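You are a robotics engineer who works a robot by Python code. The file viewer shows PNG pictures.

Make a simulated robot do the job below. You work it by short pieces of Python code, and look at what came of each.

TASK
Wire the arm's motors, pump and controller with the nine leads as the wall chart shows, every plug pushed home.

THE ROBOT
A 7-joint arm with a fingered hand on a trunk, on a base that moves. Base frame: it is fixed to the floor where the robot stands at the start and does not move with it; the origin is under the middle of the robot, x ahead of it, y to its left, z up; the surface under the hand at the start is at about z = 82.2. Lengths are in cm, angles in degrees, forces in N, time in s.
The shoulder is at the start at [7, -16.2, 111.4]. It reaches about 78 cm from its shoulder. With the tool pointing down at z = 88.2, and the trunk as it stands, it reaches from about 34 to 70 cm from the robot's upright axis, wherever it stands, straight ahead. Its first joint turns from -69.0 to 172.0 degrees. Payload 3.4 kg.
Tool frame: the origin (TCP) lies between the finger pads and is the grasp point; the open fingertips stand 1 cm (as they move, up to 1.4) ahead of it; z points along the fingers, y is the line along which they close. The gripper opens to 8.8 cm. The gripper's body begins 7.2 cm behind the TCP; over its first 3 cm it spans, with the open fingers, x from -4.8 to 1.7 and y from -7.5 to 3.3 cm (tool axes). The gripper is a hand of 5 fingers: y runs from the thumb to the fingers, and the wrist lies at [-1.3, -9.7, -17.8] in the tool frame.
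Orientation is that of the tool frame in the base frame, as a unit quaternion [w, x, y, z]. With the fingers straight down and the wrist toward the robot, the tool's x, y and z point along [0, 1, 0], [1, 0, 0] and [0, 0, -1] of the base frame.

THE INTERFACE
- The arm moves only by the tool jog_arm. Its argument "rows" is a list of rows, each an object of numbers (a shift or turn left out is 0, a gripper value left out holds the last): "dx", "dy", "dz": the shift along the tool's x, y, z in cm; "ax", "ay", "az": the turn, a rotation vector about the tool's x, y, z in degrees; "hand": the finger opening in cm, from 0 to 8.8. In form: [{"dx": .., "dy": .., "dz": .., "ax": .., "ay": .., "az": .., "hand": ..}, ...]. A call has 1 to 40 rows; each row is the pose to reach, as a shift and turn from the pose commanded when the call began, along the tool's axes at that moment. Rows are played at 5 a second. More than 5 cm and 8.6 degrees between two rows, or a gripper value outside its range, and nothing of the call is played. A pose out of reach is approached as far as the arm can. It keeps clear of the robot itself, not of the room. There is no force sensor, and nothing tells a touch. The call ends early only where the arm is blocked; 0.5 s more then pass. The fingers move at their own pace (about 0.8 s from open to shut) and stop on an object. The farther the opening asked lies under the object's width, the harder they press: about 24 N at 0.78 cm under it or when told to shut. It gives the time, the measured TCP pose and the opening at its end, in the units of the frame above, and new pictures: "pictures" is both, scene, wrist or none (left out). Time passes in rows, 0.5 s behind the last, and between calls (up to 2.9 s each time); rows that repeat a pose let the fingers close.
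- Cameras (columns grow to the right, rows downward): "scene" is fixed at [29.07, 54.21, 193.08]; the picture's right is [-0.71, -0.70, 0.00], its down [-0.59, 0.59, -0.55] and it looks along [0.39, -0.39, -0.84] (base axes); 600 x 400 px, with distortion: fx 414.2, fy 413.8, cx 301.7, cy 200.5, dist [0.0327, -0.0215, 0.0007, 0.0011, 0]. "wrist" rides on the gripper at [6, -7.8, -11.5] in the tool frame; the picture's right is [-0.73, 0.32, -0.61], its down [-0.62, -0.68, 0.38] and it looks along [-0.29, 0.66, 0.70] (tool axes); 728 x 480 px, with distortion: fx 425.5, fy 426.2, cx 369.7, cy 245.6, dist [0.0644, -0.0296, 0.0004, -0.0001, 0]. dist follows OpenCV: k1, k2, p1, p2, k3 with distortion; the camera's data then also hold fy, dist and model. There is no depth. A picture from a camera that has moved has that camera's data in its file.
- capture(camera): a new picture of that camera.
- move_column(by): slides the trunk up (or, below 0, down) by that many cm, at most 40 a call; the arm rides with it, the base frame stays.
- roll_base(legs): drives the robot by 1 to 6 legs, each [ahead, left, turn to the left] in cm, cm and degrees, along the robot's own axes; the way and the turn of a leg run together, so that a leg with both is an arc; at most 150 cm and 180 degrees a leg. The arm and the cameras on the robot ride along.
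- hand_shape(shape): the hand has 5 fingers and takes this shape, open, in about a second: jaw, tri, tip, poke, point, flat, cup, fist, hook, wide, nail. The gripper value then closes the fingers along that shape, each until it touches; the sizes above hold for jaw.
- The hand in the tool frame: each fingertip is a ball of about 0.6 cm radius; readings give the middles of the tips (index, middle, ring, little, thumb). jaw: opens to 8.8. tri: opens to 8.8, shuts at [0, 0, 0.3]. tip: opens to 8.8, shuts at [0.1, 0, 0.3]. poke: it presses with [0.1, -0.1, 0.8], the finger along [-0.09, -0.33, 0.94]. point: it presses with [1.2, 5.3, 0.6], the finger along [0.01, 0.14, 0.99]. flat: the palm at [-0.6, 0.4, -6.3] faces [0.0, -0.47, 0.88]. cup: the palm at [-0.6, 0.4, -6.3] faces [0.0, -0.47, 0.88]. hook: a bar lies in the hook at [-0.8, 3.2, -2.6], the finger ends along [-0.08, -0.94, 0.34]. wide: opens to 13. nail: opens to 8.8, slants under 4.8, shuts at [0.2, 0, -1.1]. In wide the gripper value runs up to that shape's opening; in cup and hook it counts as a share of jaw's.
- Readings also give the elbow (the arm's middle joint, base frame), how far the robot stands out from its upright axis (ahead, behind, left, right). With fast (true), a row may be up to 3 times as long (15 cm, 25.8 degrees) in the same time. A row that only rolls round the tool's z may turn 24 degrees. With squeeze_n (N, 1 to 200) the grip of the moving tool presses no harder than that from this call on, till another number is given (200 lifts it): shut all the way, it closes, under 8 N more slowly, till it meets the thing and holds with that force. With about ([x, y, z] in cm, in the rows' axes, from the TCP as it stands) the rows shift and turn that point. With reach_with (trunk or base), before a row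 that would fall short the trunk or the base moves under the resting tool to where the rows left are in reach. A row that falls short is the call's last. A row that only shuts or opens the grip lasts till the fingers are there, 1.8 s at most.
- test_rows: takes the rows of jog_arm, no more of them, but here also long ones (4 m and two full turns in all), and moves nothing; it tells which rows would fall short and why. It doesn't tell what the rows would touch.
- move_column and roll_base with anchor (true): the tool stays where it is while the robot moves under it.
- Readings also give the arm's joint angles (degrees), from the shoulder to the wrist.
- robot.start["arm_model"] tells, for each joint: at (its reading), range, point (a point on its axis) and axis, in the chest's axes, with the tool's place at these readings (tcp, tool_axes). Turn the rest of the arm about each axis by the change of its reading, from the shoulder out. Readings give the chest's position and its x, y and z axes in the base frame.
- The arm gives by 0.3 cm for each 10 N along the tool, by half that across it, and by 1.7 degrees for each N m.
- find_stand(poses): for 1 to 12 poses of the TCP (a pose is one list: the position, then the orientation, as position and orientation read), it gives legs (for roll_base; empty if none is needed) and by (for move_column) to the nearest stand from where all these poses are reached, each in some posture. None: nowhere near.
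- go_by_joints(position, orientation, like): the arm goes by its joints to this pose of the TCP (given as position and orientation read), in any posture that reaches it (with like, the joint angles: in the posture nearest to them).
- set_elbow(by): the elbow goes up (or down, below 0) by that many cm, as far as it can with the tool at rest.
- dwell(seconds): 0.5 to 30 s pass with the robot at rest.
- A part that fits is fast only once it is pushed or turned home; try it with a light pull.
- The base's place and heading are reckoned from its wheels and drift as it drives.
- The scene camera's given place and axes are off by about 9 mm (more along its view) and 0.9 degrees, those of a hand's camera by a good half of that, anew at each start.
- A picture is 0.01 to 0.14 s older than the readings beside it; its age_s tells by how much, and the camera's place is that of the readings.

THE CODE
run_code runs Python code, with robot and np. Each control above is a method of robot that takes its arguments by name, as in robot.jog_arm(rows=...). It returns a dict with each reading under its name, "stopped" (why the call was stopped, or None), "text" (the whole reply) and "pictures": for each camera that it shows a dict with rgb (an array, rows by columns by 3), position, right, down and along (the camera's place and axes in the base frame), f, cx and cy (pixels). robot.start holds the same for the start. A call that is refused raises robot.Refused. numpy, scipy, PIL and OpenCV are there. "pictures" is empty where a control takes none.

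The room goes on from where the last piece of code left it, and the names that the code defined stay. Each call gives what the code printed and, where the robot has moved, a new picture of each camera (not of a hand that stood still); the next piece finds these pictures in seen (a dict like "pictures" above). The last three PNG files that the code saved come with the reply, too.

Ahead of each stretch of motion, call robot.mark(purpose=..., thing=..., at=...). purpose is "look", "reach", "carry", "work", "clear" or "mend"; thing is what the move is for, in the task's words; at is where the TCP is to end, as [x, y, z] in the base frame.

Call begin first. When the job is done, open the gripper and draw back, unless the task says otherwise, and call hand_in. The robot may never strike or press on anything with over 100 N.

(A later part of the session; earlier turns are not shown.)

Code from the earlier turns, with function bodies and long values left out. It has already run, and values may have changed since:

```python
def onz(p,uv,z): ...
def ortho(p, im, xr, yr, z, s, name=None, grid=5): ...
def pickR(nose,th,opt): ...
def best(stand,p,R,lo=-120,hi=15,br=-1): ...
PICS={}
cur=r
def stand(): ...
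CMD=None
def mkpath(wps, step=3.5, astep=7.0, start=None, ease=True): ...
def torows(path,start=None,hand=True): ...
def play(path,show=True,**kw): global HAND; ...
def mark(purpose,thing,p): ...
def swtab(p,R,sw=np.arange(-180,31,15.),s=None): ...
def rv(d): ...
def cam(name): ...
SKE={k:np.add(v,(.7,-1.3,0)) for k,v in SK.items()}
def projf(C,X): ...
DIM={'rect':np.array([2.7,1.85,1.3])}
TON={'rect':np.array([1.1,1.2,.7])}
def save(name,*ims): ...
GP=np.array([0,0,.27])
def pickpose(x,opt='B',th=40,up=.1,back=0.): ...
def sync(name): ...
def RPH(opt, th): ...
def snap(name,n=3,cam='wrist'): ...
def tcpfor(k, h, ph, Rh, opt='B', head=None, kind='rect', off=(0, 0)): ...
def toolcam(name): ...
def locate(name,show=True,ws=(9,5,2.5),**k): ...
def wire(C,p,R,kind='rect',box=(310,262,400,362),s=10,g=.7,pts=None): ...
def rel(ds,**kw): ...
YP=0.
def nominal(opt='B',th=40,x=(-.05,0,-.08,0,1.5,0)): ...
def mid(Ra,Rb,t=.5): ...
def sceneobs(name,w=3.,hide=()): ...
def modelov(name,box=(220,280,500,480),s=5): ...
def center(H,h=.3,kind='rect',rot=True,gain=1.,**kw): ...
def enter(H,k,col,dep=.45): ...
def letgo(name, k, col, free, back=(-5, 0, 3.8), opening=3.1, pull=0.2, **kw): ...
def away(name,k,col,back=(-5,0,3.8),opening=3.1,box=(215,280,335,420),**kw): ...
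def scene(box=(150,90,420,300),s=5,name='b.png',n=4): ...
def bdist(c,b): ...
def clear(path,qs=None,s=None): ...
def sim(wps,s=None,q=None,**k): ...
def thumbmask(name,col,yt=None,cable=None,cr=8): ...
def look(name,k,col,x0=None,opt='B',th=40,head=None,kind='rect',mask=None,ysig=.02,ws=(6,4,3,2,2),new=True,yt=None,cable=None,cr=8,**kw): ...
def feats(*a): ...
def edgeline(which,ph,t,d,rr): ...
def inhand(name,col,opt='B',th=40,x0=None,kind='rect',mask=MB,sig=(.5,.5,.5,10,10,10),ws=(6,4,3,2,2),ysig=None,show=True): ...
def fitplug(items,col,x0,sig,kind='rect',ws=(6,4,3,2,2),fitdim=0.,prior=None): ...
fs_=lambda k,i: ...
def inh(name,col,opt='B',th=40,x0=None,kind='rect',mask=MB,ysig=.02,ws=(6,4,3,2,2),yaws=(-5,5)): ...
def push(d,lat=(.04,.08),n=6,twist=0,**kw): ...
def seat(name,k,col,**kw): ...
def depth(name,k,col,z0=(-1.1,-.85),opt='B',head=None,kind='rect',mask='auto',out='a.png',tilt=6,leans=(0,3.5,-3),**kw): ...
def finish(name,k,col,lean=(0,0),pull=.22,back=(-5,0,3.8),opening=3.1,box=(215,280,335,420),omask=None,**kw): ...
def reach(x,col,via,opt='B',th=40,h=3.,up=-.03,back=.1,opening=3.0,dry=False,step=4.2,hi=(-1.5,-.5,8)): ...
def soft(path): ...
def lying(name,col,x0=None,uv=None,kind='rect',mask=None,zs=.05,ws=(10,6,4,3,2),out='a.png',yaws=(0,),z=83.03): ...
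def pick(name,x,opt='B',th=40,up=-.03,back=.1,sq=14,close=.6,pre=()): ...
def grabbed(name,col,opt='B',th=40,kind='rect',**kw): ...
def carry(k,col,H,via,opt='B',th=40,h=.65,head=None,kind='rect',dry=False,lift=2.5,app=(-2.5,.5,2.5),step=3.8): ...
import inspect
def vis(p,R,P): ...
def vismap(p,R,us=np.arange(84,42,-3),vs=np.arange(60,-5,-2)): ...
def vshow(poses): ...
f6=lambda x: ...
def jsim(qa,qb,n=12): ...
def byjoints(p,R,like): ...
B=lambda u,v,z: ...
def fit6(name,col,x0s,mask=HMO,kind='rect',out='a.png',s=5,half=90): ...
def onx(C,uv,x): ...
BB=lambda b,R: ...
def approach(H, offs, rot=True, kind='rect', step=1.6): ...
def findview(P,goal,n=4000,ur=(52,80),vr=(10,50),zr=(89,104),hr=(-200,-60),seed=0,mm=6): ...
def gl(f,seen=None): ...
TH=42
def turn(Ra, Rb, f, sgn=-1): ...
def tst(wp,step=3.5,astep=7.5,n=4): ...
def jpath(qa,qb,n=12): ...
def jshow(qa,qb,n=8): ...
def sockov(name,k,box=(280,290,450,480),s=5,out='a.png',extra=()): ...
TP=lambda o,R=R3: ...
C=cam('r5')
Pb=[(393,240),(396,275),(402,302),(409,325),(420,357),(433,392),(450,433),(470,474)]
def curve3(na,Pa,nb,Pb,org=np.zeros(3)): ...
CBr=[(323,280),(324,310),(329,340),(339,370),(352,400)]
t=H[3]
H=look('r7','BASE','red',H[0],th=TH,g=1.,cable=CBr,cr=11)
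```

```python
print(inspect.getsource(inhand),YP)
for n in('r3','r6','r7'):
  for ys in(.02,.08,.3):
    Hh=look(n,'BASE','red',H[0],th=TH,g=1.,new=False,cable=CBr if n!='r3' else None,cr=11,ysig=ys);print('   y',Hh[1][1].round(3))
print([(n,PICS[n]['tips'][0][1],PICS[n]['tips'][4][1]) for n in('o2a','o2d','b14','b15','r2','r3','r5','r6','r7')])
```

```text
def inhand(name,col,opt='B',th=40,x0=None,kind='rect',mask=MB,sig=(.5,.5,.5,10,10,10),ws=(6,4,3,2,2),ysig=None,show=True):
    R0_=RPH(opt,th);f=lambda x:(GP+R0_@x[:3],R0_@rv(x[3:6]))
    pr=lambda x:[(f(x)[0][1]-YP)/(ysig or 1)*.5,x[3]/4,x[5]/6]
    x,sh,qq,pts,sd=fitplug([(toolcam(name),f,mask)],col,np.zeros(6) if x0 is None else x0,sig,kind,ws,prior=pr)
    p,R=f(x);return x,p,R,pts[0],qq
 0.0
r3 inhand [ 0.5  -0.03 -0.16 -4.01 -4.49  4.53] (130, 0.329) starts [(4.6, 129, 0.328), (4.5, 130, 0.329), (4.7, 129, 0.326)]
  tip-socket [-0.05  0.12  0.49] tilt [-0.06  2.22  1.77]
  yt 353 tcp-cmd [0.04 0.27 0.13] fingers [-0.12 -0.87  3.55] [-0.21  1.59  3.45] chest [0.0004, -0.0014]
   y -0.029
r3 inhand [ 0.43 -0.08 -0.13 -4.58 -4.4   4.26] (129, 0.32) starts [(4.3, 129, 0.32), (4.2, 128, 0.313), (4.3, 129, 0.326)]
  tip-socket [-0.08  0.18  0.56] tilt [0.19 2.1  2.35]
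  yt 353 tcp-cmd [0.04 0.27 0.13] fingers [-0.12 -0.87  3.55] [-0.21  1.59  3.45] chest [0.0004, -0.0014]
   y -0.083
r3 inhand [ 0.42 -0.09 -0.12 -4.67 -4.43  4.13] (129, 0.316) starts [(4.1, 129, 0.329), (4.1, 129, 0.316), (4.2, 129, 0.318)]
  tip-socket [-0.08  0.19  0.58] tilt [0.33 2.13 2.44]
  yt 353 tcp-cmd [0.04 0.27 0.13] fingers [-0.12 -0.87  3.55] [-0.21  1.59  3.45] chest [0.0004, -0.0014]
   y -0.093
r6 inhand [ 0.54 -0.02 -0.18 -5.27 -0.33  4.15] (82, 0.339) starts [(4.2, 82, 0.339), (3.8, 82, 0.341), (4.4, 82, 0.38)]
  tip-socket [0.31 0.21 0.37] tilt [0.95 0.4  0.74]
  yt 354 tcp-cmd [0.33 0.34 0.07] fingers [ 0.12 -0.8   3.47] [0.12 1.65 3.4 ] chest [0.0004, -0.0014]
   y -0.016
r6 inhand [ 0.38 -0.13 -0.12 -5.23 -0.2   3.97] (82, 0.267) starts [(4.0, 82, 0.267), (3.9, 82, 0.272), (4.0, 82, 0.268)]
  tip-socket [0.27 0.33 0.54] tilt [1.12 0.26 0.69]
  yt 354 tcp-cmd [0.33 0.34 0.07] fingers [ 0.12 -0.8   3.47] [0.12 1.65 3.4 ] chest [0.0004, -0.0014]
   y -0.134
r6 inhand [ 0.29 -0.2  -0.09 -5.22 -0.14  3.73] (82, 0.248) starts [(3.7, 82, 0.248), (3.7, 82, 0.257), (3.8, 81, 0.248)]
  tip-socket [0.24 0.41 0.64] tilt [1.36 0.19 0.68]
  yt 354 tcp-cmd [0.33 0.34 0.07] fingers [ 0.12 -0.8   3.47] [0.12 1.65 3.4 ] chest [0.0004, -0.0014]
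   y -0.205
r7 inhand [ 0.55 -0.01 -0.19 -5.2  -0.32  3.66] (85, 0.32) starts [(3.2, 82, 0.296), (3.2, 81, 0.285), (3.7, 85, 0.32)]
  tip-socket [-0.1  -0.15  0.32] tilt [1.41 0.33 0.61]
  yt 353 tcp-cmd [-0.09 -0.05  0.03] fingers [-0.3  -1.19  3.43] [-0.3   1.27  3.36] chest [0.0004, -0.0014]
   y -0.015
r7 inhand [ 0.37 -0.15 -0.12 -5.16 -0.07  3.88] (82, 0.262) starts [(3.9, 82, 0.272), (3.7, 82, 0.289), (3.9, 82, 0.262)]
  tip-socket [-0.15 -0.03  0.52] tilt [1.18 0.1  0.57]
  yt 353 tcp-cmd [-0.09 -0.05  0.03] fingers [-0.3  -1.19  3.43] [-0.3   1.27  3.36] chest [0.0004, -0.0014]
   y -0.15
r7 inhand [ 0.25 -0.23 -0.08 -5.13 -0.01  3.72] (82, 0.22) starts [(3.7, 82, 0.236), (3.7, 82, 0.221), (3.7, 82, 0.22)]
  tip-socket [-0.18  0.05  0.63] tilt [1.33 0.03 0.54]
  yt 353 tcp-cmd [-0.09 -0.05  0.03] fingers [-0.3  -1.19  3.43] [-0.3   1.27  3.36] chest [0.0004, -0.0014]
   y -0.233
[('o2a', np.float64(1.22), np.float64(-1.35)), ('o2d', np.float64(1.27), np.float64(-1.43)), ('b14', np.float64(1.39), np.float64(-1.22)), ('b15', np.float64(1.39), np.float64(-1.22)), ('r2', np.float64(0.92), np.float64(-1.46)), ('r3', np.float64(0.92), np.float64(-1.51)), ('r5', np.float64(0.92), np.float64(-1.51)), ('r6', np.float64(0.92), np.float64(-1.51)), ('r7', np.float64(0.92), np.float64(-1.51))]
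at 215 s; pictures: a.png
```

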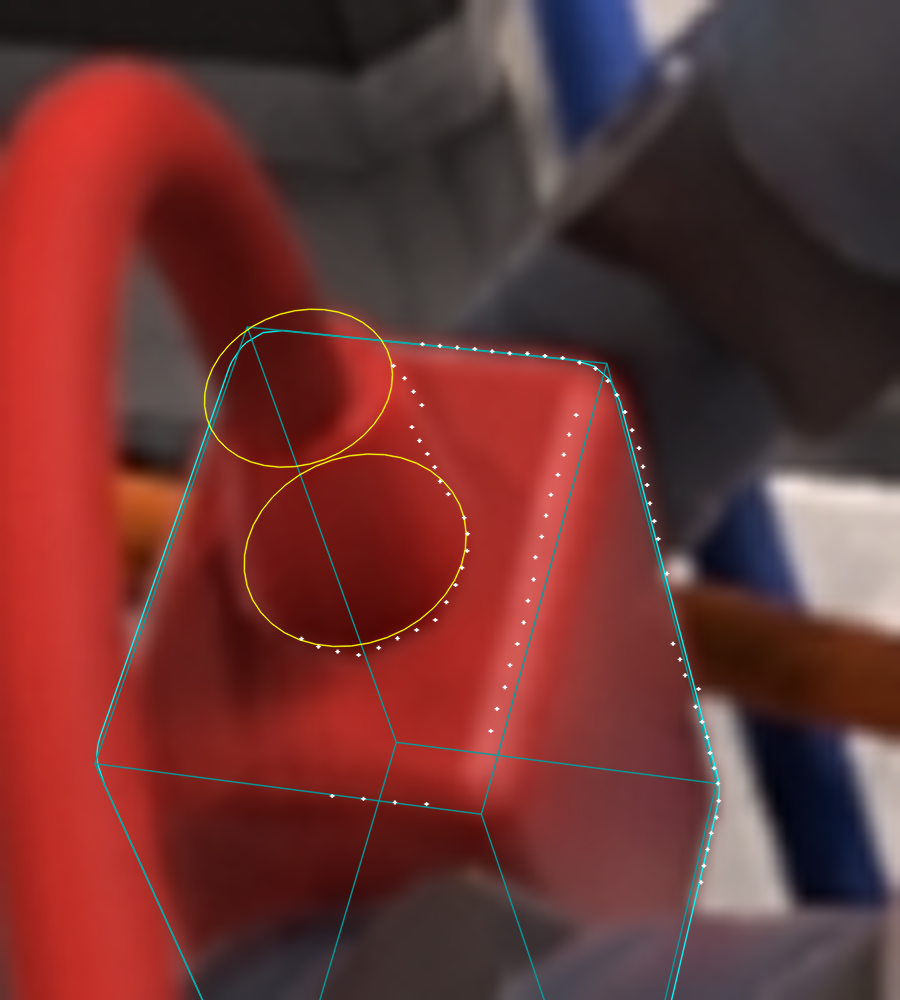

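```python
_look=look
def look(name,k,col,x0=None,new=True,ysig=.04,**kw):
    global YP
    if new: snap(name);locate(name)
    Tp=PICS[name]['tips'];YP=.7*(Tp[0][1]+Tp[4][1])/2
    return _look(name,k,col,x0,new=False,ysig=ysig,**kw)
H=look('r7','BASE','red',H[0],th=TH,g=1.,new=False,cable=CBr,cr=11)
FREE=PICS['r7']['fit'][0]-CMD[0];enter(H,'BASE','red',dep=.55);H=look('r8','BASE','red',H[0],th=TH,g=1.,cable=CBr,cr=11)
```

```text
r7 inhand [ 0.28 -0.21 -0.09 -5.14 -0.04  3.72] (82, 0.224) starts [(3.7, 82, 0.224), (3.7, 82, 0.23), (3.8, 81, 0.234)]
  tip-socket [-0.17  0.03  0.61] tilt [1.34 0.06 0.55]
  yt 353 tcp-cmd [-0.09 -0.05  0.03] fingers [-0.3  -1.19  3.43] [-0.3   1.27  3.36] chest [0.0004, -0.0014]
t 215.7 p [80.18 28.56 88.42] w 1.09 q [-4.3, 2.5, 14.6, 95.5, -46.8, -69.3, 137.3] stop None
  err [-0.15  0.2   0.41] [-0.21 -0.6  -0.14]
  r8 310 med 0.15 [ 0.08 -0.02  0.05 -0.12 -0.08  0.13] +- [0.02 0.01 0.02]
r8 inhand [ 0.07 -0.24 -0.12 -3.75 -0.13  2.23] (80, 0.305) starts [(2.1, 80, 0.322), (2.1, 81, 0.322), (2.2, 80, 0.305)]
  tip-socket [0.02 0.17 0.12] tilt [ 2.74 -0.22 -0.8 ]
  yt 352 tcp-cmd [-0.12  0.06  0.48] fingers [-0.15 -1.11  2.73] [-0.08  1.35  2.84] chest [-0.0012, -0.0012]
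at 216 s; pictures: scene, wrist, a.png
```

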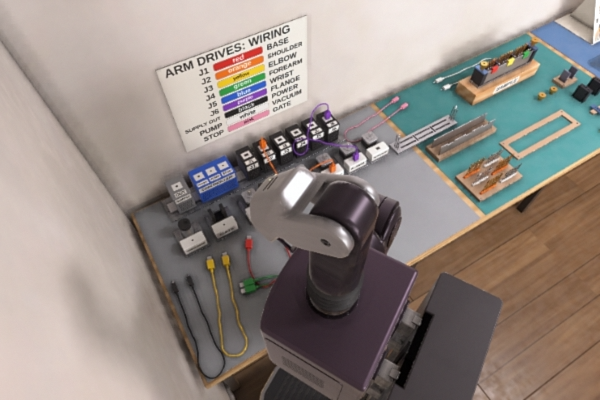

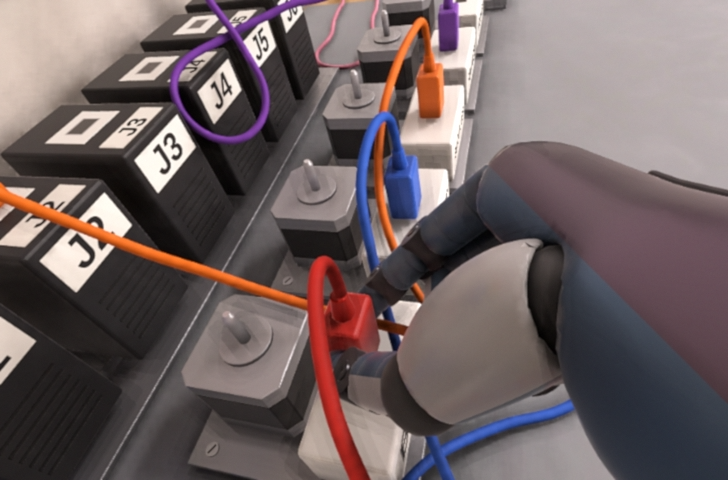

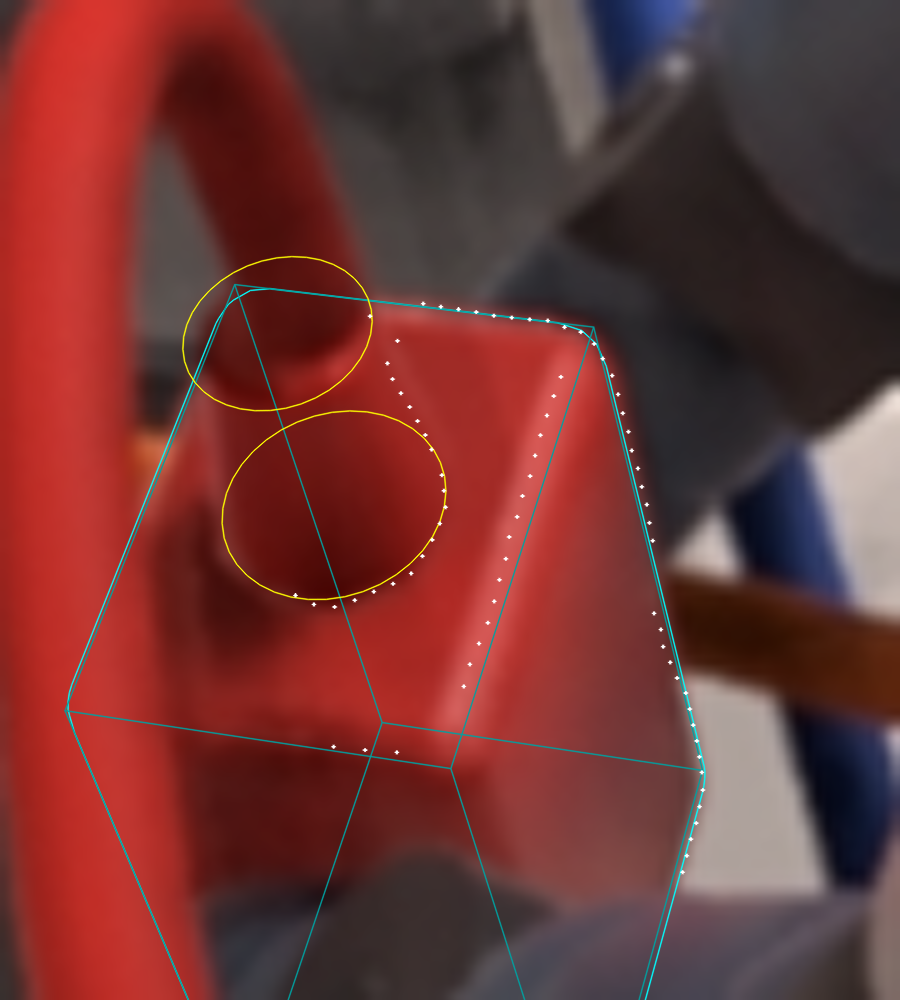

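```python
def onrim(name,k,col,H,th,mask,kind='rect',z=0.,opt='B',head=None):
    pm,Rm=PICS[name]['fit'];Rq=RPH(opt,th);f=lambda x:(GP+Rq@x[:3],Rq@rv(x[3:6]));L=DIM[kind][0]/2+TON[kind][0]
    tipw=lambda x:pm+Rm@(f(x)[0]+f(x)[1][:,0]*L)-SKE[k]
    for dy in(-3,0,3):
        x,sh,qq,pts,sd=fitplug([(toolcam(name),f,mask)],col,H[0]+[0,0,0,0,0,dy],(.5,.5,.5,10,10,10),kind,(4,3,2,2),prior=lambda x:[(tipw(x)[2]-z)/.01,x[3]/6,x[5]/8])
        print(x,qq,'sd',sd[3:],'tip',tipw(x),'y',f(x)[0][1].round(2))
    save('a.png',wire(toolcam(name),*f(x),kind,pts=pts[0],g=1.));return x
CBr=[(320,275),(317,300),(319,330),(324,360),(332,395)]
m=thumbmask('r8','red',352,CBr,10)[0];x=onrim('r8','BASE','red',H,TH,m)
```

```text
[ 0.18 -0.17 -0.16 -4.15 -0.34  1.7 ] (100, 0.443) sd [0.57 0.23 0.44] tip [0.04 0.13 0.  ] y -0.17
[ 0.18 -0.17 -0.16 -4.15 -0.34  1.84] (99, 0.43) sd [0.57 0.23 0.44] tip [0.04 0.12 0.  ] y -0.17
[ 0.18 -0.17 -0.16 -4.14 -0.34  1.86] (99, 0.431) sd [0.57 0.23 0.44] tip [0.04 0.12 0.  ] y -0.17
at 216 s; pictures: a.png
```

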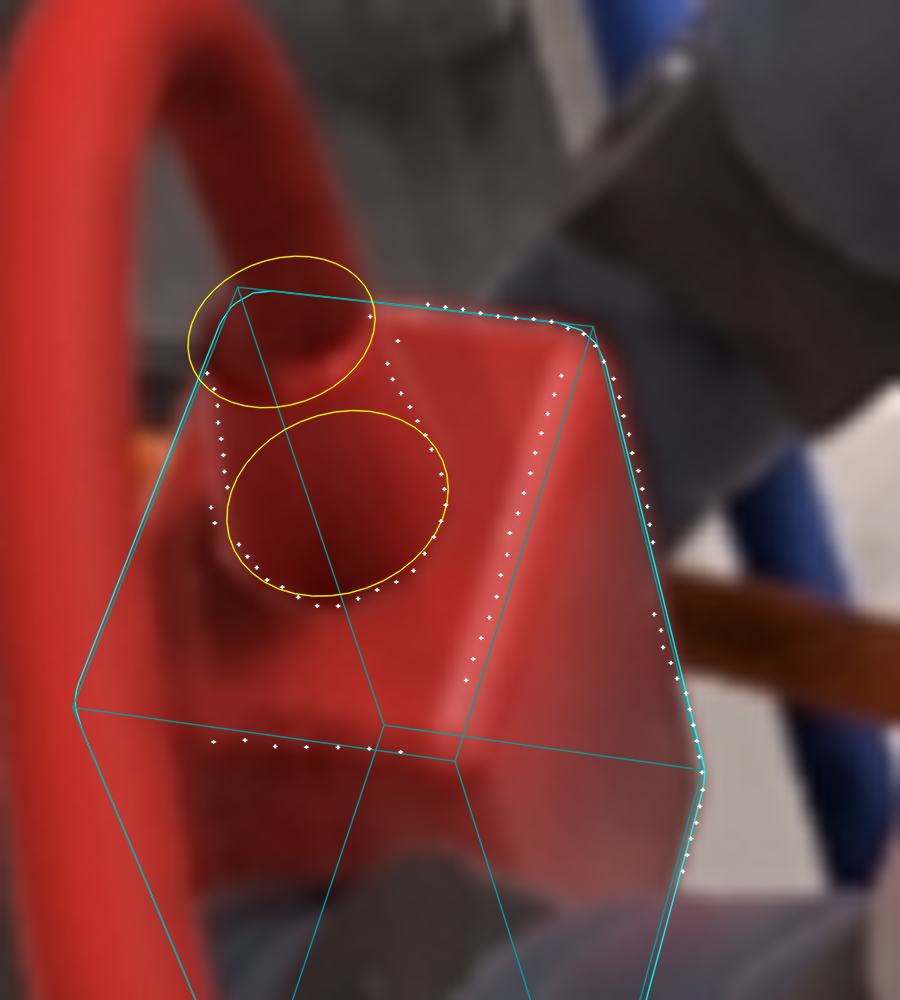

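```python
rel([(0,0,.5),(0,-.03,.95),(-.03,-.12,.95),(-.03,-.12,.88)])
snap('r9');locate('r9');YP=-.17;H=_look('r9','BASE','red',x,th=TH,g=1.,new=False,cable=[(321,278),(318,303),(320,333),(326,363),(334,395)],cr=11,ysig=.015)
```

```text
t 216.8 p [80.28 28.39 88.98] w 1.08 q [-4.3, 2.5, 14.9, 97.1, -45.8, -70.4, 135.5] stop None
  err [-0.02  0.15  0.09] [-0.04 -0.18 -0.02]
  r9 318 med 0.15 [ 0.07  0.   -0.03  0.03  0.02  0.03] +- [0.02 0.01 0.02]
r9 inhand [ 0.31 -0.17 -0.14 -3.54  0.41  1.5 ] (95, 0.365) starts [(1.6, 95, 0.395), (1.5, 95, 0.365), (1.6, 94, 0.399)]
  tip-socket [0.13 0.05 0.35] tilt [ 3.76 -0.25 -1.05]
  yt 353 tcp-cmd [0.   0.07 0.07] fingers [-0.05 -1.23  3.2 ] [-0.04  1.28  3.16] chest [0.0004, -0.0013]
at 217 s; pictures: scene, wrist, a.png
```

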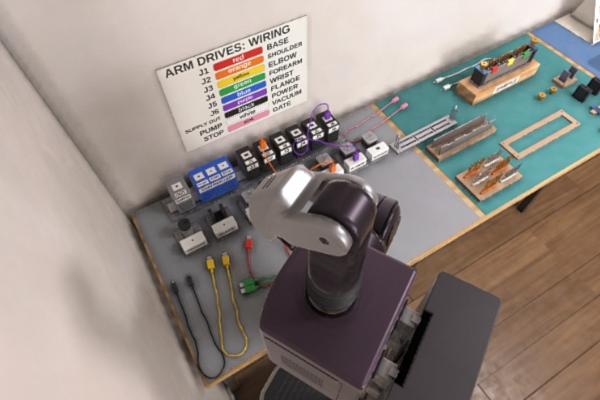

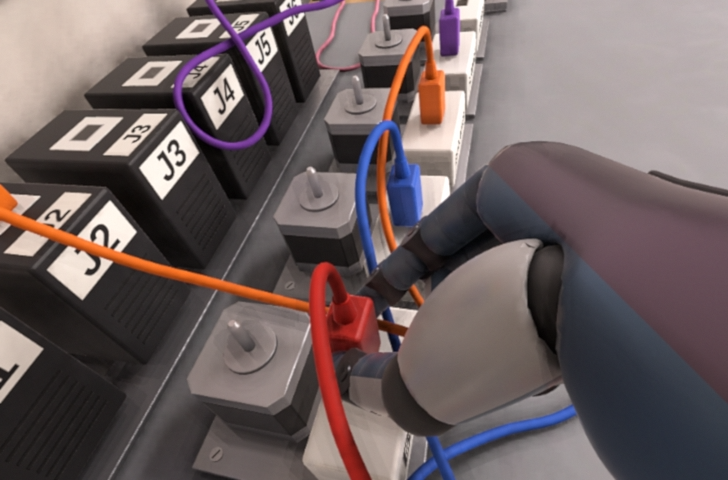

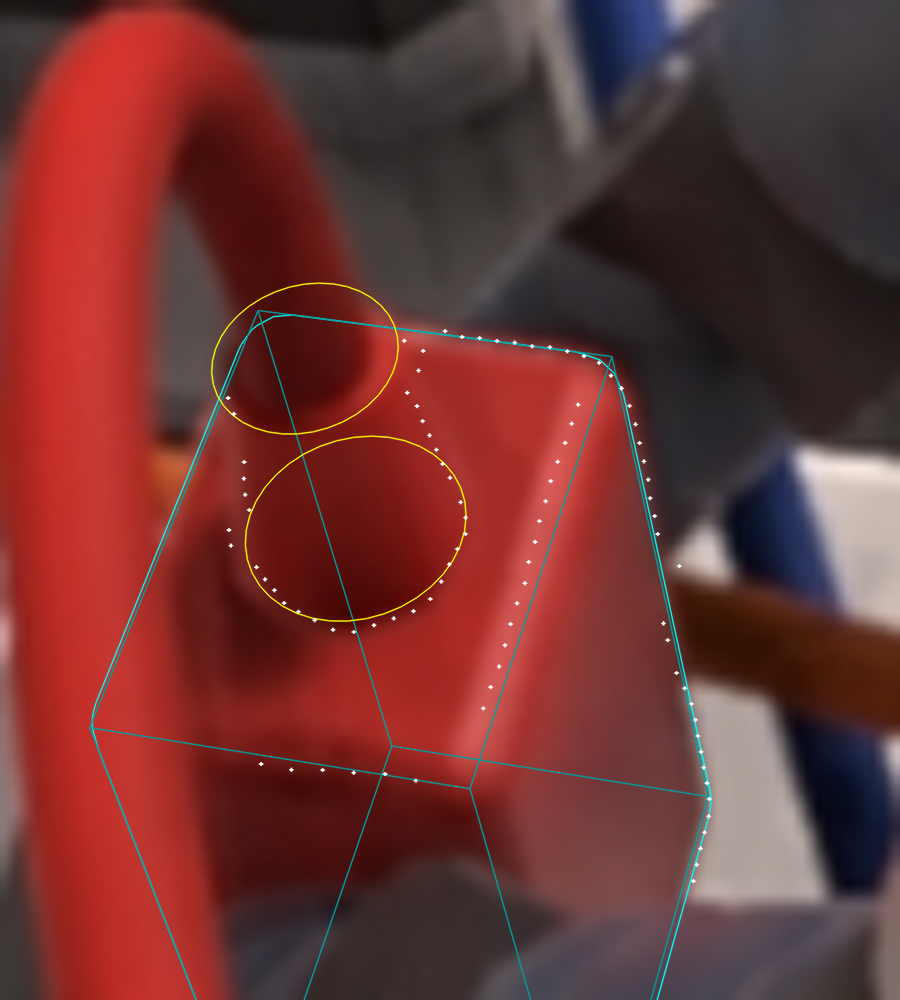

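```python
FREE=PICS['r9']['fit'][0]-CMD[0];enter(H[:3]+(H[3]+[0,.02,0],H[4]),'BASE','red',dep=.45)
snap('r10');locate('r10');H=_look('r10','BASE','red',H[0],th=TH,g=1.,new=False,cable=[(321,278),(318,303),(320,333),(326,363),(334,395)],cr=11,ysig=.015)
```

```text
t 218.6 p [80.01 28.27 88.3 ] w 1.08 q [-4.7, 2.3, 15.0, 95.8, -46.4, -69.1, 136.9] stop None
  err [-0.16  0.11  0.2 ] [-0.13 -0.34 -0.08]
  r10 302 med 0.13 [ 0.04  0.   -0.    0.04  0.    0.09] +- [0.01 0.01 0.02]
r10 inhand [ 0.27 -0.17 -0.16 -3.06  2.53  1.38] (96, 0.385) starts [(1.4, 96, 0.385), (1.1, 97, 0.42), (1.6, 95, 0.435)]
  tip-socket [ 0.01 -0.07 -0.32] tilt [ 3.7  -2.48 -1.65]
  yt 353 tcp-cmd [-0.11  0.03  0.16] fingers [-0.3  -1.34  2.49] [-0.28  1.17  2.45] chest [-0.0001, -0.0011]
at 219 s; pictures: scene, wrist, a.png
```

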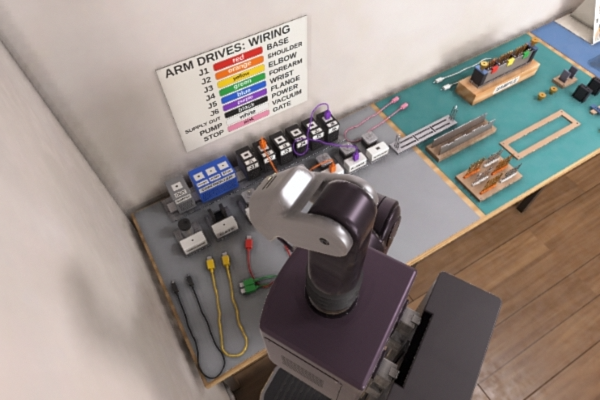

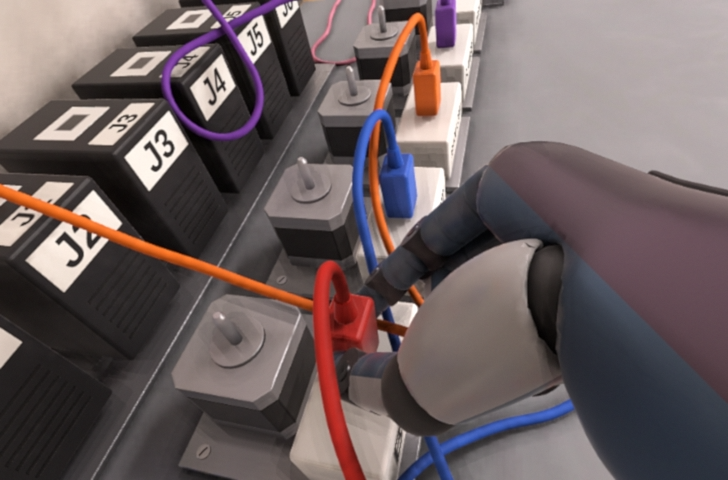

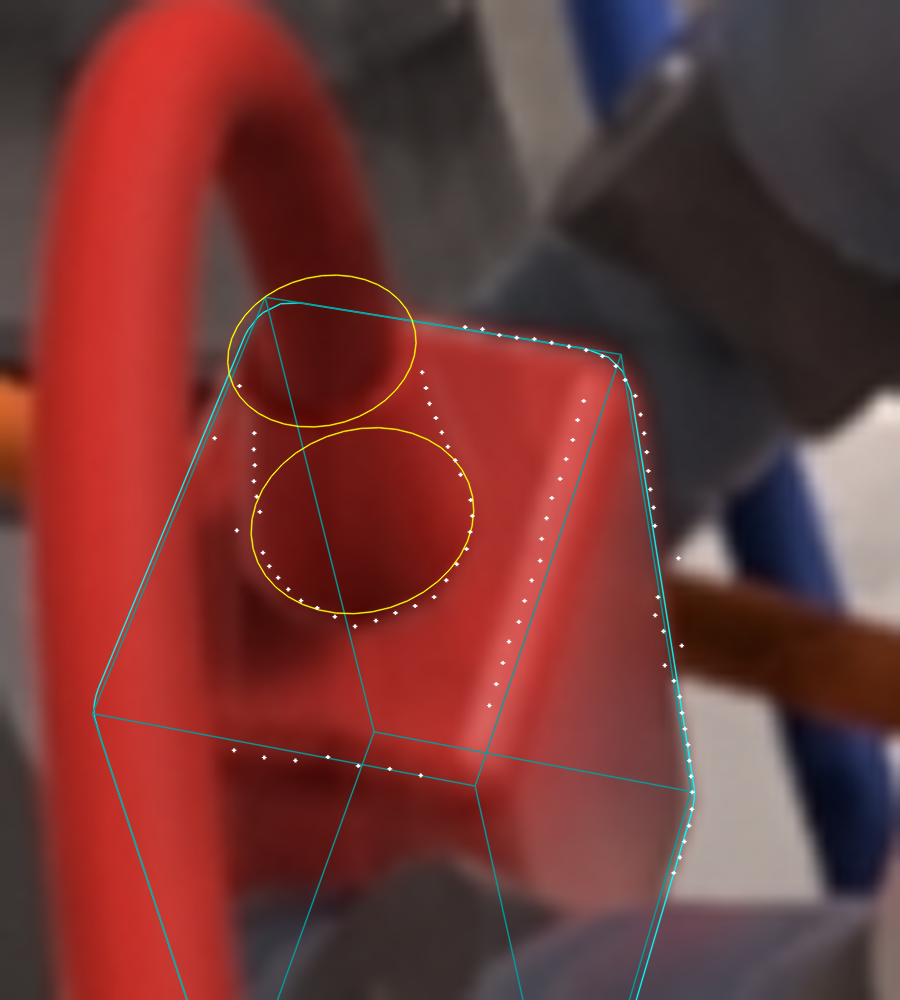

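```python
def push2(H,d=1.8,lat=(.04,.1),n=6,gain=.9,kind='rect',extra=(0,0,0)):
    p,R=CMD;tp=H[1]+H[2][:,0]*(DIM[kind][0]/2+TON[kind][0]);e=-H[4]*gain+np.array(extra,float);path=[]
    if kind!='rect': e[2]=0
    for t in np.arange(1,n+1)/n:
        R2=rv(e*min(1,3*t))@R;s=t**1.3;path.append((p+R@tp+np.array([lat[0],lat[1],-1])*d*s-R2@tp,R2,0.))
    return play(path,squeeze_n=200)
push2(H,1.75)
m=thumbmask('r10','red',348,[(318,270),(315,300),(318,330),(324,360),(332,395)],12)[0];x=seat('r11','BASE','red',z0=(-1.1,-.85,-.6),g=1.,mask=m)
```

```text
t 219.9 p [80.26 28.41 87.12] w 0.93 q [-3.3, 2.6, 13.9, 91.5, -49.3, -68.7, 136.9] stop None
  err [-0.1  -0.08  0.74] [-0.22 -0.76 -0.23]
  r11 286 med 0.16 [0.01 0.04 0.11 0.04 0.03 0.04] +- [0.01 0.01 0.02]
  load [-0.13 -0.15  0.85] fingers [-0.1  -1.12  1.58] [0.02 1.23 1.59] chest [-0.0013, -0.001]
r11 BASE seated [-0.   -0.   -1.08 -0.99  1.33 -0.04] (97, 0.379) [(-1.1, 96, 0.422), (-1.19, 93, 0.395), (-1.08, 97, 0.379), (-1.11, 96, 0.4), (-1.26, 89, 0.359), (-1.07, 97, 0.401), (-1.19, 86, 0.35), (-1.2, 77, 0.28), (-1.07, 96, 0.397)]
at 220 s; pictures: scene, wrist, a.png
```

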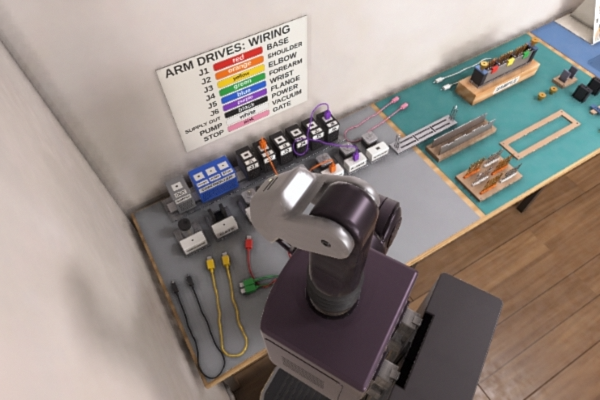

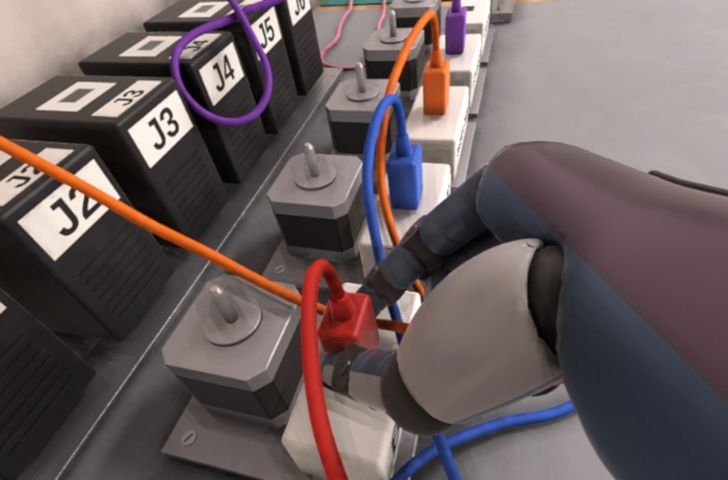

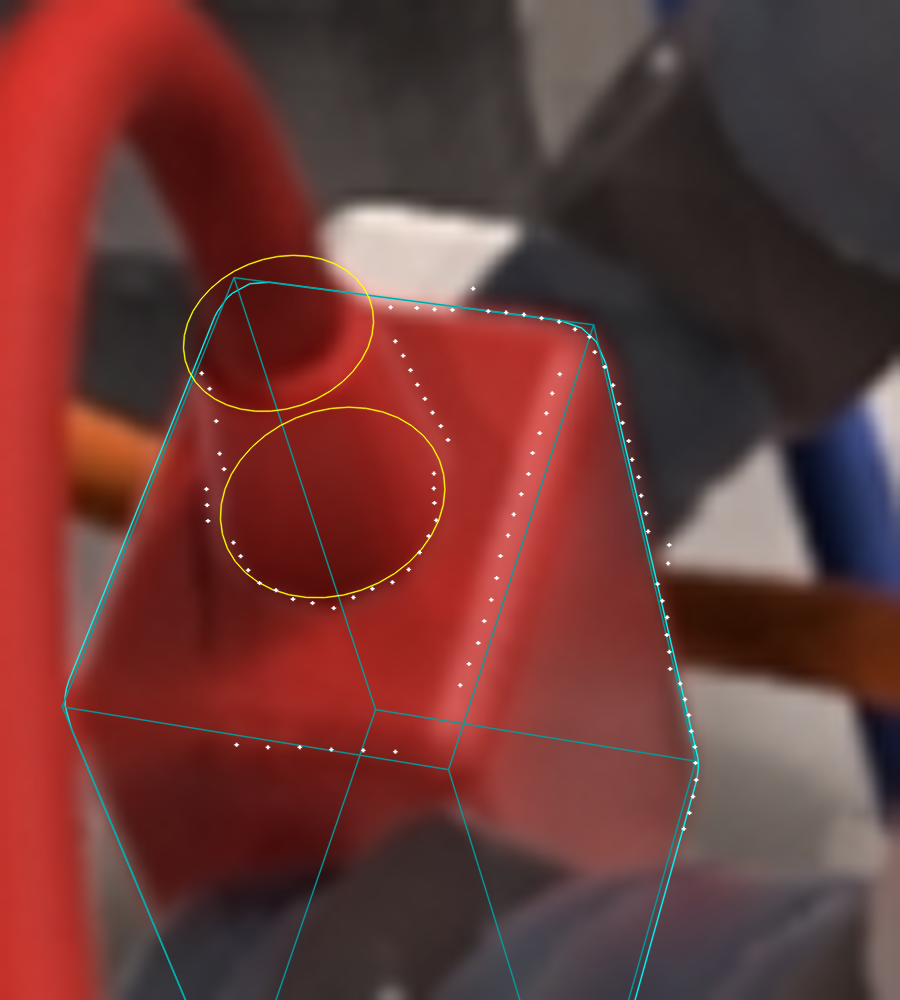

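```python
x=finish('r11','BASE','red',lean=(0,.08),pull=.35,g=1.,back=(-4.5,0,4.2))
```

```text
t 221.0 p [80.29 28.52 87.53] w 0.85 q [-3.8, 3.2, 13.2, 93.2, -48.1, -70.4, 135.9] stop None
  err [ 0.06  0.09 -0.2 ] [-0.02 -0.12 -0.24]
  pull [ 0.06  0.03 -0.27]
t 223.0 p [75.52 28.49 92.16] w 3.28 q [-11.2, -1.1, 13.8, 111.3, -47.9, -76.2, 127.5] stop None
  err [-0.21  0.07  0.23] [ 0.09 -0.22 -0.19]
  r11z 350 med 0.14 [ 0.11  0.01  0.05 -0.   -0.02  0.05] +- [0.02 0.01 0.03]
  load [-0.06  0.03  0.19] fingers [-4.81 -2.28  6.22] [-4.54  2.07  6.51] chest [0.0, -0.0012]
r11z BASE seated [ 0.    0.   -1.13 -1.34  0.93  1.18] (146, 0.348) [(-1.13, 146, 0.348), (-1.14, 146, 0.371), (-1.13, 145, 0.346), (-1.14, 145, 0.377)]
at 224 s; pictures: scene, wrist, a.png
```

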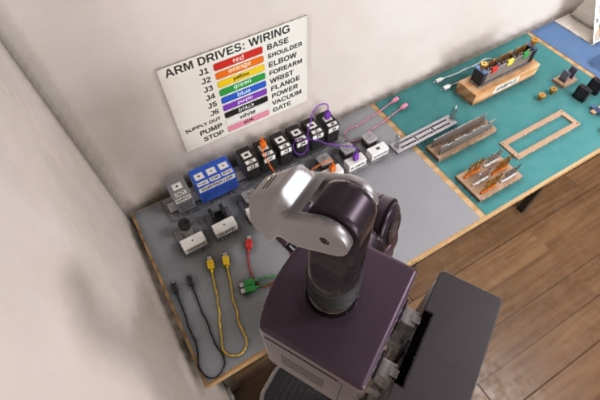

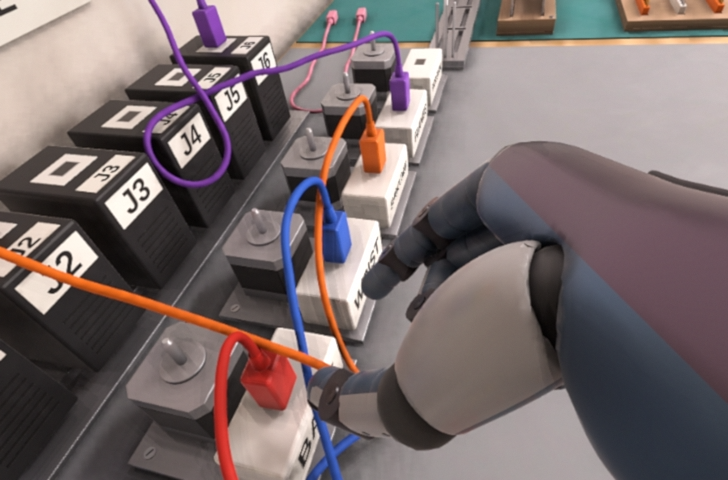

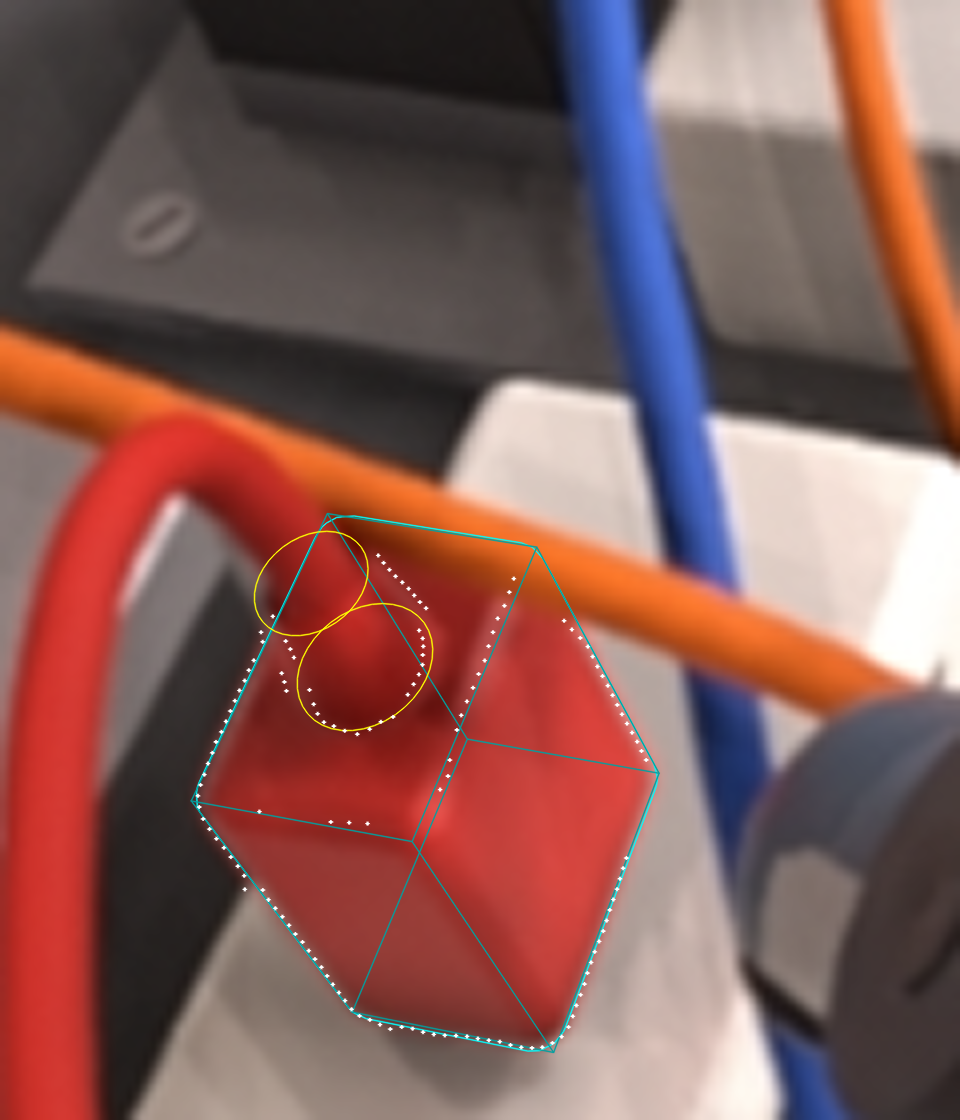

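```python
C=cam('r11');print([onz(C,uv,82.6).round(1) for uv in((400,478),(450,443),(500,427),(573,408))])
sync('r11z')
for ph,hd,th in(((63,18,90),-150,10),((62,17,90),-140,15),((61,18,91),-130,15)):
    ph=np.array(ph,float);Rh=pickR(hd,th,'B');print(best(stand(),ph,Rh,hi=10));vshow([(ph,Rh)])
```

```text
[array([78.6, 31.4, 82.6]), array([77. , 29.8, 82.6]), array([75.3, 28.8, 82.6]), array([72.6, 27.5, 82.6])]
(np.float64(-7.28221467892412), array([-15.67,  -4.9 ,  39.78, 122.41, -26.9 , -88.28,  42.51]), np.float64(-10.0))
v 60..-4
84 .................................
81 ..........................#######
78 ....................#############
75 ...................##############
72 ...................##############
69 ..................###############
66 ..................###########....
63 .................#######.........
60 ....................##...........
57 .................................
54 .................................
51 .................................
48 .................................
45 .................................
(np.float64(-3.9020650148664515), array([-19.48,  -4.27,  39.39, 123.56, -24.5 , -84.9 ,  33.78]), np.float64(-15.0))
v 60..-4
84 ..............................###
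81 ..........................#######
78 ......................###########
75 ...................##############
72 ...................##############
69 ..................#############..
66 ..................##########.....
63 ..................######.........
60 ..................######.........
57 .....................##..........
54 ........................#........
51 .................................
48 .................................
45 .................................
(np.float64(-0.15420062863420014), array([-25.06,  -5.2 ,  37.89, 129.03, -19.47, -81.15,  27.69]), np.float64(-20.0))
v 60..-4
84 .........................########
81 .......................##########
78 .....................############
75 ..................###############
72 .................##############..
69 .................############....
66 ..................#########......
63 ..................######.........
60 ..................######.........
57 ...................####..........
54 ........................#........
51 .................................
48 .................................
45 .................................
at 224 s; pictures: none, as the robot has not moved
```

```python
P=[(u,v,83) for u in(59,62,65,68) for v in(16,19,22,25)]
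o=findview(P,pickpose([62,20,83,-150],'B',20),n=15000,ur=(52,68),vr=(8,28),zr=(87,95),hr=(-175,-100),mm=9)
```

```text
12.9 1.0 [56.7 21.4 88.8] -158 -11 9 [-42.  -6.  25. 131. -21. -72.  83.] -40.0
13.4 1.0 [55.1 23.1 88. ] -159 -16 13 [-49.  -4.  18. 131. -27. -66.  97.] -50.0
13.6 1.0 [54.2 24.9 88.2] -154 -12 9 [-49.  -1.  12. 133. -29. -72.  95.] -45.0
13.6 1.0 [53.1 21.9 88.4] -156 -10 11 [-51.  -3.  19. 133. -24. -69.  90.] -60.0
13.6 1.0 [55.  20.1 88.1] -151 -10 14 [-52.   4.  20. 130. -18. -67.  91.] -70.0
13.6 1.0 [56.8 17.7 90. ] -155 -18 13 [-52.   1.  30. 131. -11. -59.  89.] -70.0
at 224 s; pictures: none, as the robot has not moved
```

```python
ph=np.array([57,20,89.]);Rh=pickR(-152,-10,'B');m,qh,sw=best(stand(),ph,Rh,lo=-45,hi=-20);print(m,qh,sw);jshow(cur['joint angles'],qh,5)
mark('reach','blue lead plug',(62,20,83.2));r=byjoints(ph,Rh,qh);snap('c1');locate('c1');C=cam('c1');save('a.png',ortho(C,C['rgb'],(52,86),(5,40),82.7,22))
```

```text
-90.0 [-42.5   -6.66  30.99 131.11 -14.71 -67.11  72.22] -45.0
[75.6 28.8 92.2] z [ 0.71 -0.03 -0.7 ] y [-0.08 -1.   -0.03]
[71.8 27.  90.1] z [ 0.6   0.02 -0.8 ] y [ 0.02 -1.   -0.01]
[68.  25.3 88.7] z [ 0.48  0.06 -0.87] y [ 0.13 -0.99  0.  ]
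[64.2 23.5 88.1] z [ 0.36  0.08 -0.93] y [ 0.24 -0.97  0.01]
[60.5 21.8 88.2] z [ 0.26  0.09 -0.96] y [ 0.35 -0.94  0.  ]
[57.  20.1 89. ] z [ 0.15  0.08 -0.98] y [ 0.47 -0.88 -0.  ]
clear: {}
t 225.4 p [56.88 20.17 88.96] w 3.24 q [-47.9, 3.8, 22.7, 131.4, -16.6, -71.0, 86.7] stop None
  err [-0.12  0.17 -0.04] 0.07849430252479789
at 225 s; pictures: scene, wrist, a.png
```

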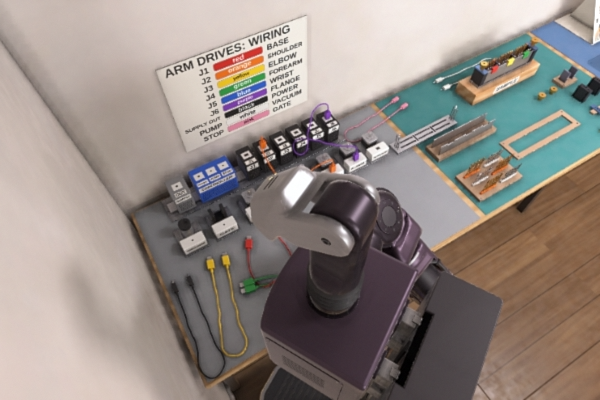

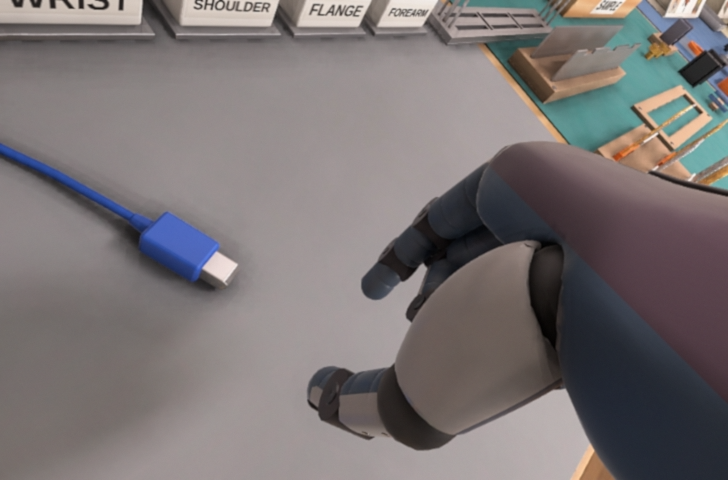

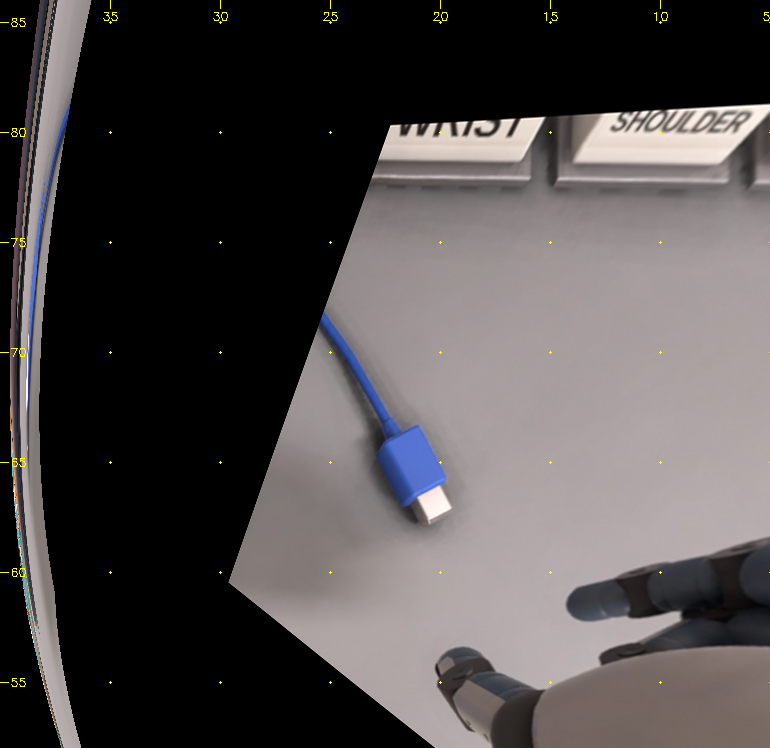

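```python
xb=lying('c1','blue',-153,uv=(180,247),yaws=(-10,0,10),out=None);s=stand()
for dz in(6,0,-8,-16):
    s2=(s[0],s[1],s[2],s[3]+dz);print(dz,[(th,round(float(best(s2,*pickpose(xb,'B',th),hi=60)[0])),float(best(s2,*pickpose(xb,'B',th),hi=60)[2])) for th in(20,30,35,40)],'J5',round(float(best(s2,*tcpfor('J5',.3,GP,RPH('B',40)))[0])))
swtab(*pickpose(xb,'B',38),sw=np.arange(-30,166,15.))
print(robot.test_rows(rows=torows(mkpath([pickpose(xb,'B',38)],4,7.5),hand=False))['text'].split('\n')[0])
```

```text
c1 blue [  64.68   21.47   82.95 -152.15] (135, 0.28) [0.01 0.01 0.02 0.19] [(-152, (135, 0.281)), (-152, (135, 0.28)), (-152, (135, 0.288))]
6 [(20, 6, 5.0), (30, 2, 10.0), (35, 1, 15.0), (40, 1, 20.0)] J5 33
0 [(20, -6, -120.0), (30, -8, -120.0), (35, -10, -120.0), (40, -11, -120.0)] J5 44
-8 [(20, -12, -120.0), (30, -15, -120.0), (35, -16, -120.0), (40, -18, -120.0)] J5 33
-16 [(20, -16, -120.0), (30, -19, -120.0), (35, -21, -120.0), (40, -23, -120.0)] J5 13
-30.0 ez 104 [  -5.   18.    4.   87.  -25. -111.   66.] -30 [ 155.  111. -114.] -30
-15.0 ez 103 [  -3.    9.   15.   87.  -38. -106.   56.] -25 [ 142.  106. -124.] -25
0.0 ez 102 [  0.   0.  27.  87. -50. -98.  48.] -17 [ 130.   98. -132.] -17
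15.0 ez 103 [  5.  -8.  39.  87. -60. -89.  42.] -8 [ 120.   89. -138.] -8
30.0 ez 104 [ 12. -14.  52.  87. -70. -79.  37.] 2 [ 110.   79. -143.] 2
45.0 ez 106 [ 21. -19.  66.  87. -80. -68.  34.] 4 [ 100.   68. -146.] 4
60.0 ez 108 [ 30. -22.  81.  87. -89. -57.  33.] 1 [  91.   57. -147.] 1
75.0 ez 110 [  41.  -22.   97.   87. -100.  -46.   34.] 1 [  80.   46. -146.] 1
90.0 ez 113 [  50.  -20.  112.   87. -114.  -36.   39.] 3 [  66.   36. -141.] 3
105.0 ez 116 [  59.  -15.  126.   87. -134.  -27.   51.] 8 [  46.   27. -129.] 8
120.0 ez 119 [  66.   -9.  139.   87. -166.  -21.   75.] -2 [  14.   21. -105.] 8
135.0 ez 121 [ 72.  -1. 151.  87. 155. -22. 105.] -4 [-25.  22. -75.] -4
150.0 ez 123 [ 75.   8. 163.  87. 127. -29. 125.] -16 [-53.  29. -55.] -16
165.0 ez 124 [ 77.  17. 174.  87. 109. -39. 134.] -27 [-71.  39. -46.] -27
would fall short: row 2, 3, 4, 5, 6, 7, 8 (row 2: the arm would meet the robot's body; short by 0.4 cm and 2.0 degrees; another posture of the arm reaches the last pose; with reach_with the robot looks for a place from which the rows are in reach)
at 225 s; pictures: scene, wrist
```

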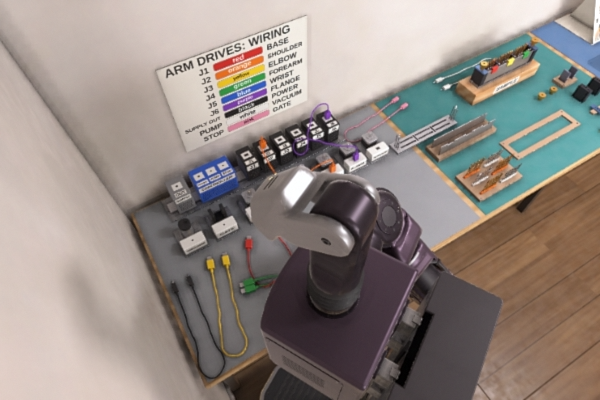

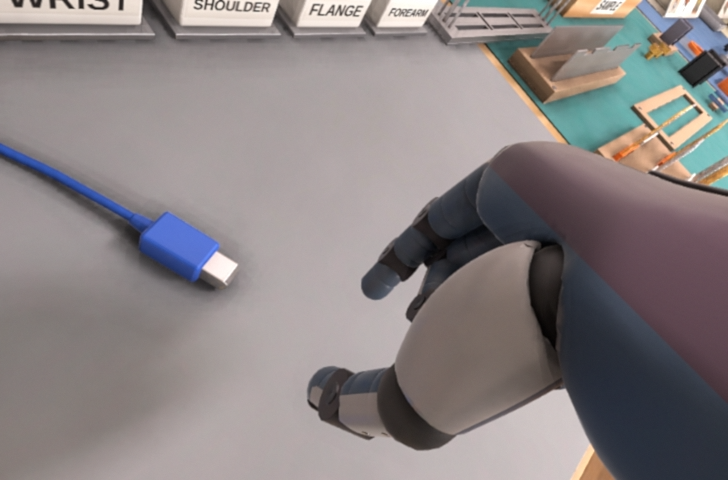

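```python
PO={'bluepick':pickpose(xb,'B',38),'J5':tcpfor('J5',0,GP,RPH('B',42)),'redpick':pickpose([71.5,44.6,83,-25],'B',42),'J1':tcpfor('J1',0,GP,RPH('B',42)),'green':pickpose([59,51,83,68],'B',42),'FOREARM':tcpfor('FOREARM',0,GP,RPH('B',42)),'J4':tcpfor('J4',0,GP,RPH('B',42)),
 'yel':pickpose([71.9,57.2,83,-14],'B',42),'ELBOW':tcpfor('ELBOW',0,GP,RPH('B',42)),'J3':tcpfor('J3',0,GP,RPH('B',42)),'blk':pickpose([70.6,68.8,83,0],'B',42)}
for k in('OUT','POWER','STOP','VACUUM','GATE'): PO[k]=tcpfor(k,0,GP,RPH('B',42),head=35)
print(' '*22,' '.join('%7s'%k[:7] for k in PO))
for du,dv,dh,dz in((0,0,0,0),(0,0,0,6),(0,0,0,9),(0,0,0,12),(0,0,12,9),(0,0,25,9),(5,0,12,9),(-5,0,12,9),(5,0,0,12)):
    s2=(s[0]+du,s[1]+dv,s[2]+dh,s[3]+dz);print('%-22s'%str((du,dv,dh,dz)),' '.join('%7.0f'%best(s2,*v,hi=30)[0] for v in PO.values()))
```

```text
bluepic      J5 redpick      J1   green FOREARM      J4     yel   ELBOW      J3     blk     OUT   POWER    STOP  VACUUM    GATE
(0, 0, 0, 0)               -11      43      41      24      27      54      37      41       9      33      41      28      32      35      18      26
(0, 0, 0, 6)                 2      31      48      27      13      22      42      45      15      38      36      27      36      43      19      29
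(0, 0, 0, 9)                11     -99      50      11       5     -99      22      44      11      26      30     -99      30      39      13      24
(0, 0, 0, 12)               14     -99      49     -99       6     -99     -99      40       5     -99     -99     -99     -99      28      14      14
(0, 0, 12, 9)               16     -99      50      26       7     -99      33      47      15      39      43      30      38      44      18      25
(0, 0, 25, 9)               22     -99      41      35       8     -99      32      49      17      44      49      37      42      46      21      26
(5, 0, 12, 9)                4      46      44      29       7     -99      42      44      12      38      41      32      37      42      17      23
(-5, 0, 12, 9)              15     -99      53     -99       6     -99     -99      51      15     -99      41     -99     -99      30      17      27
(5, 0, 0, 12)               10      20      47      16       8     -99      33      40       1      29       6       8      27      36      11      14
at 225 s; pictures: none, as the robot has not moved
```

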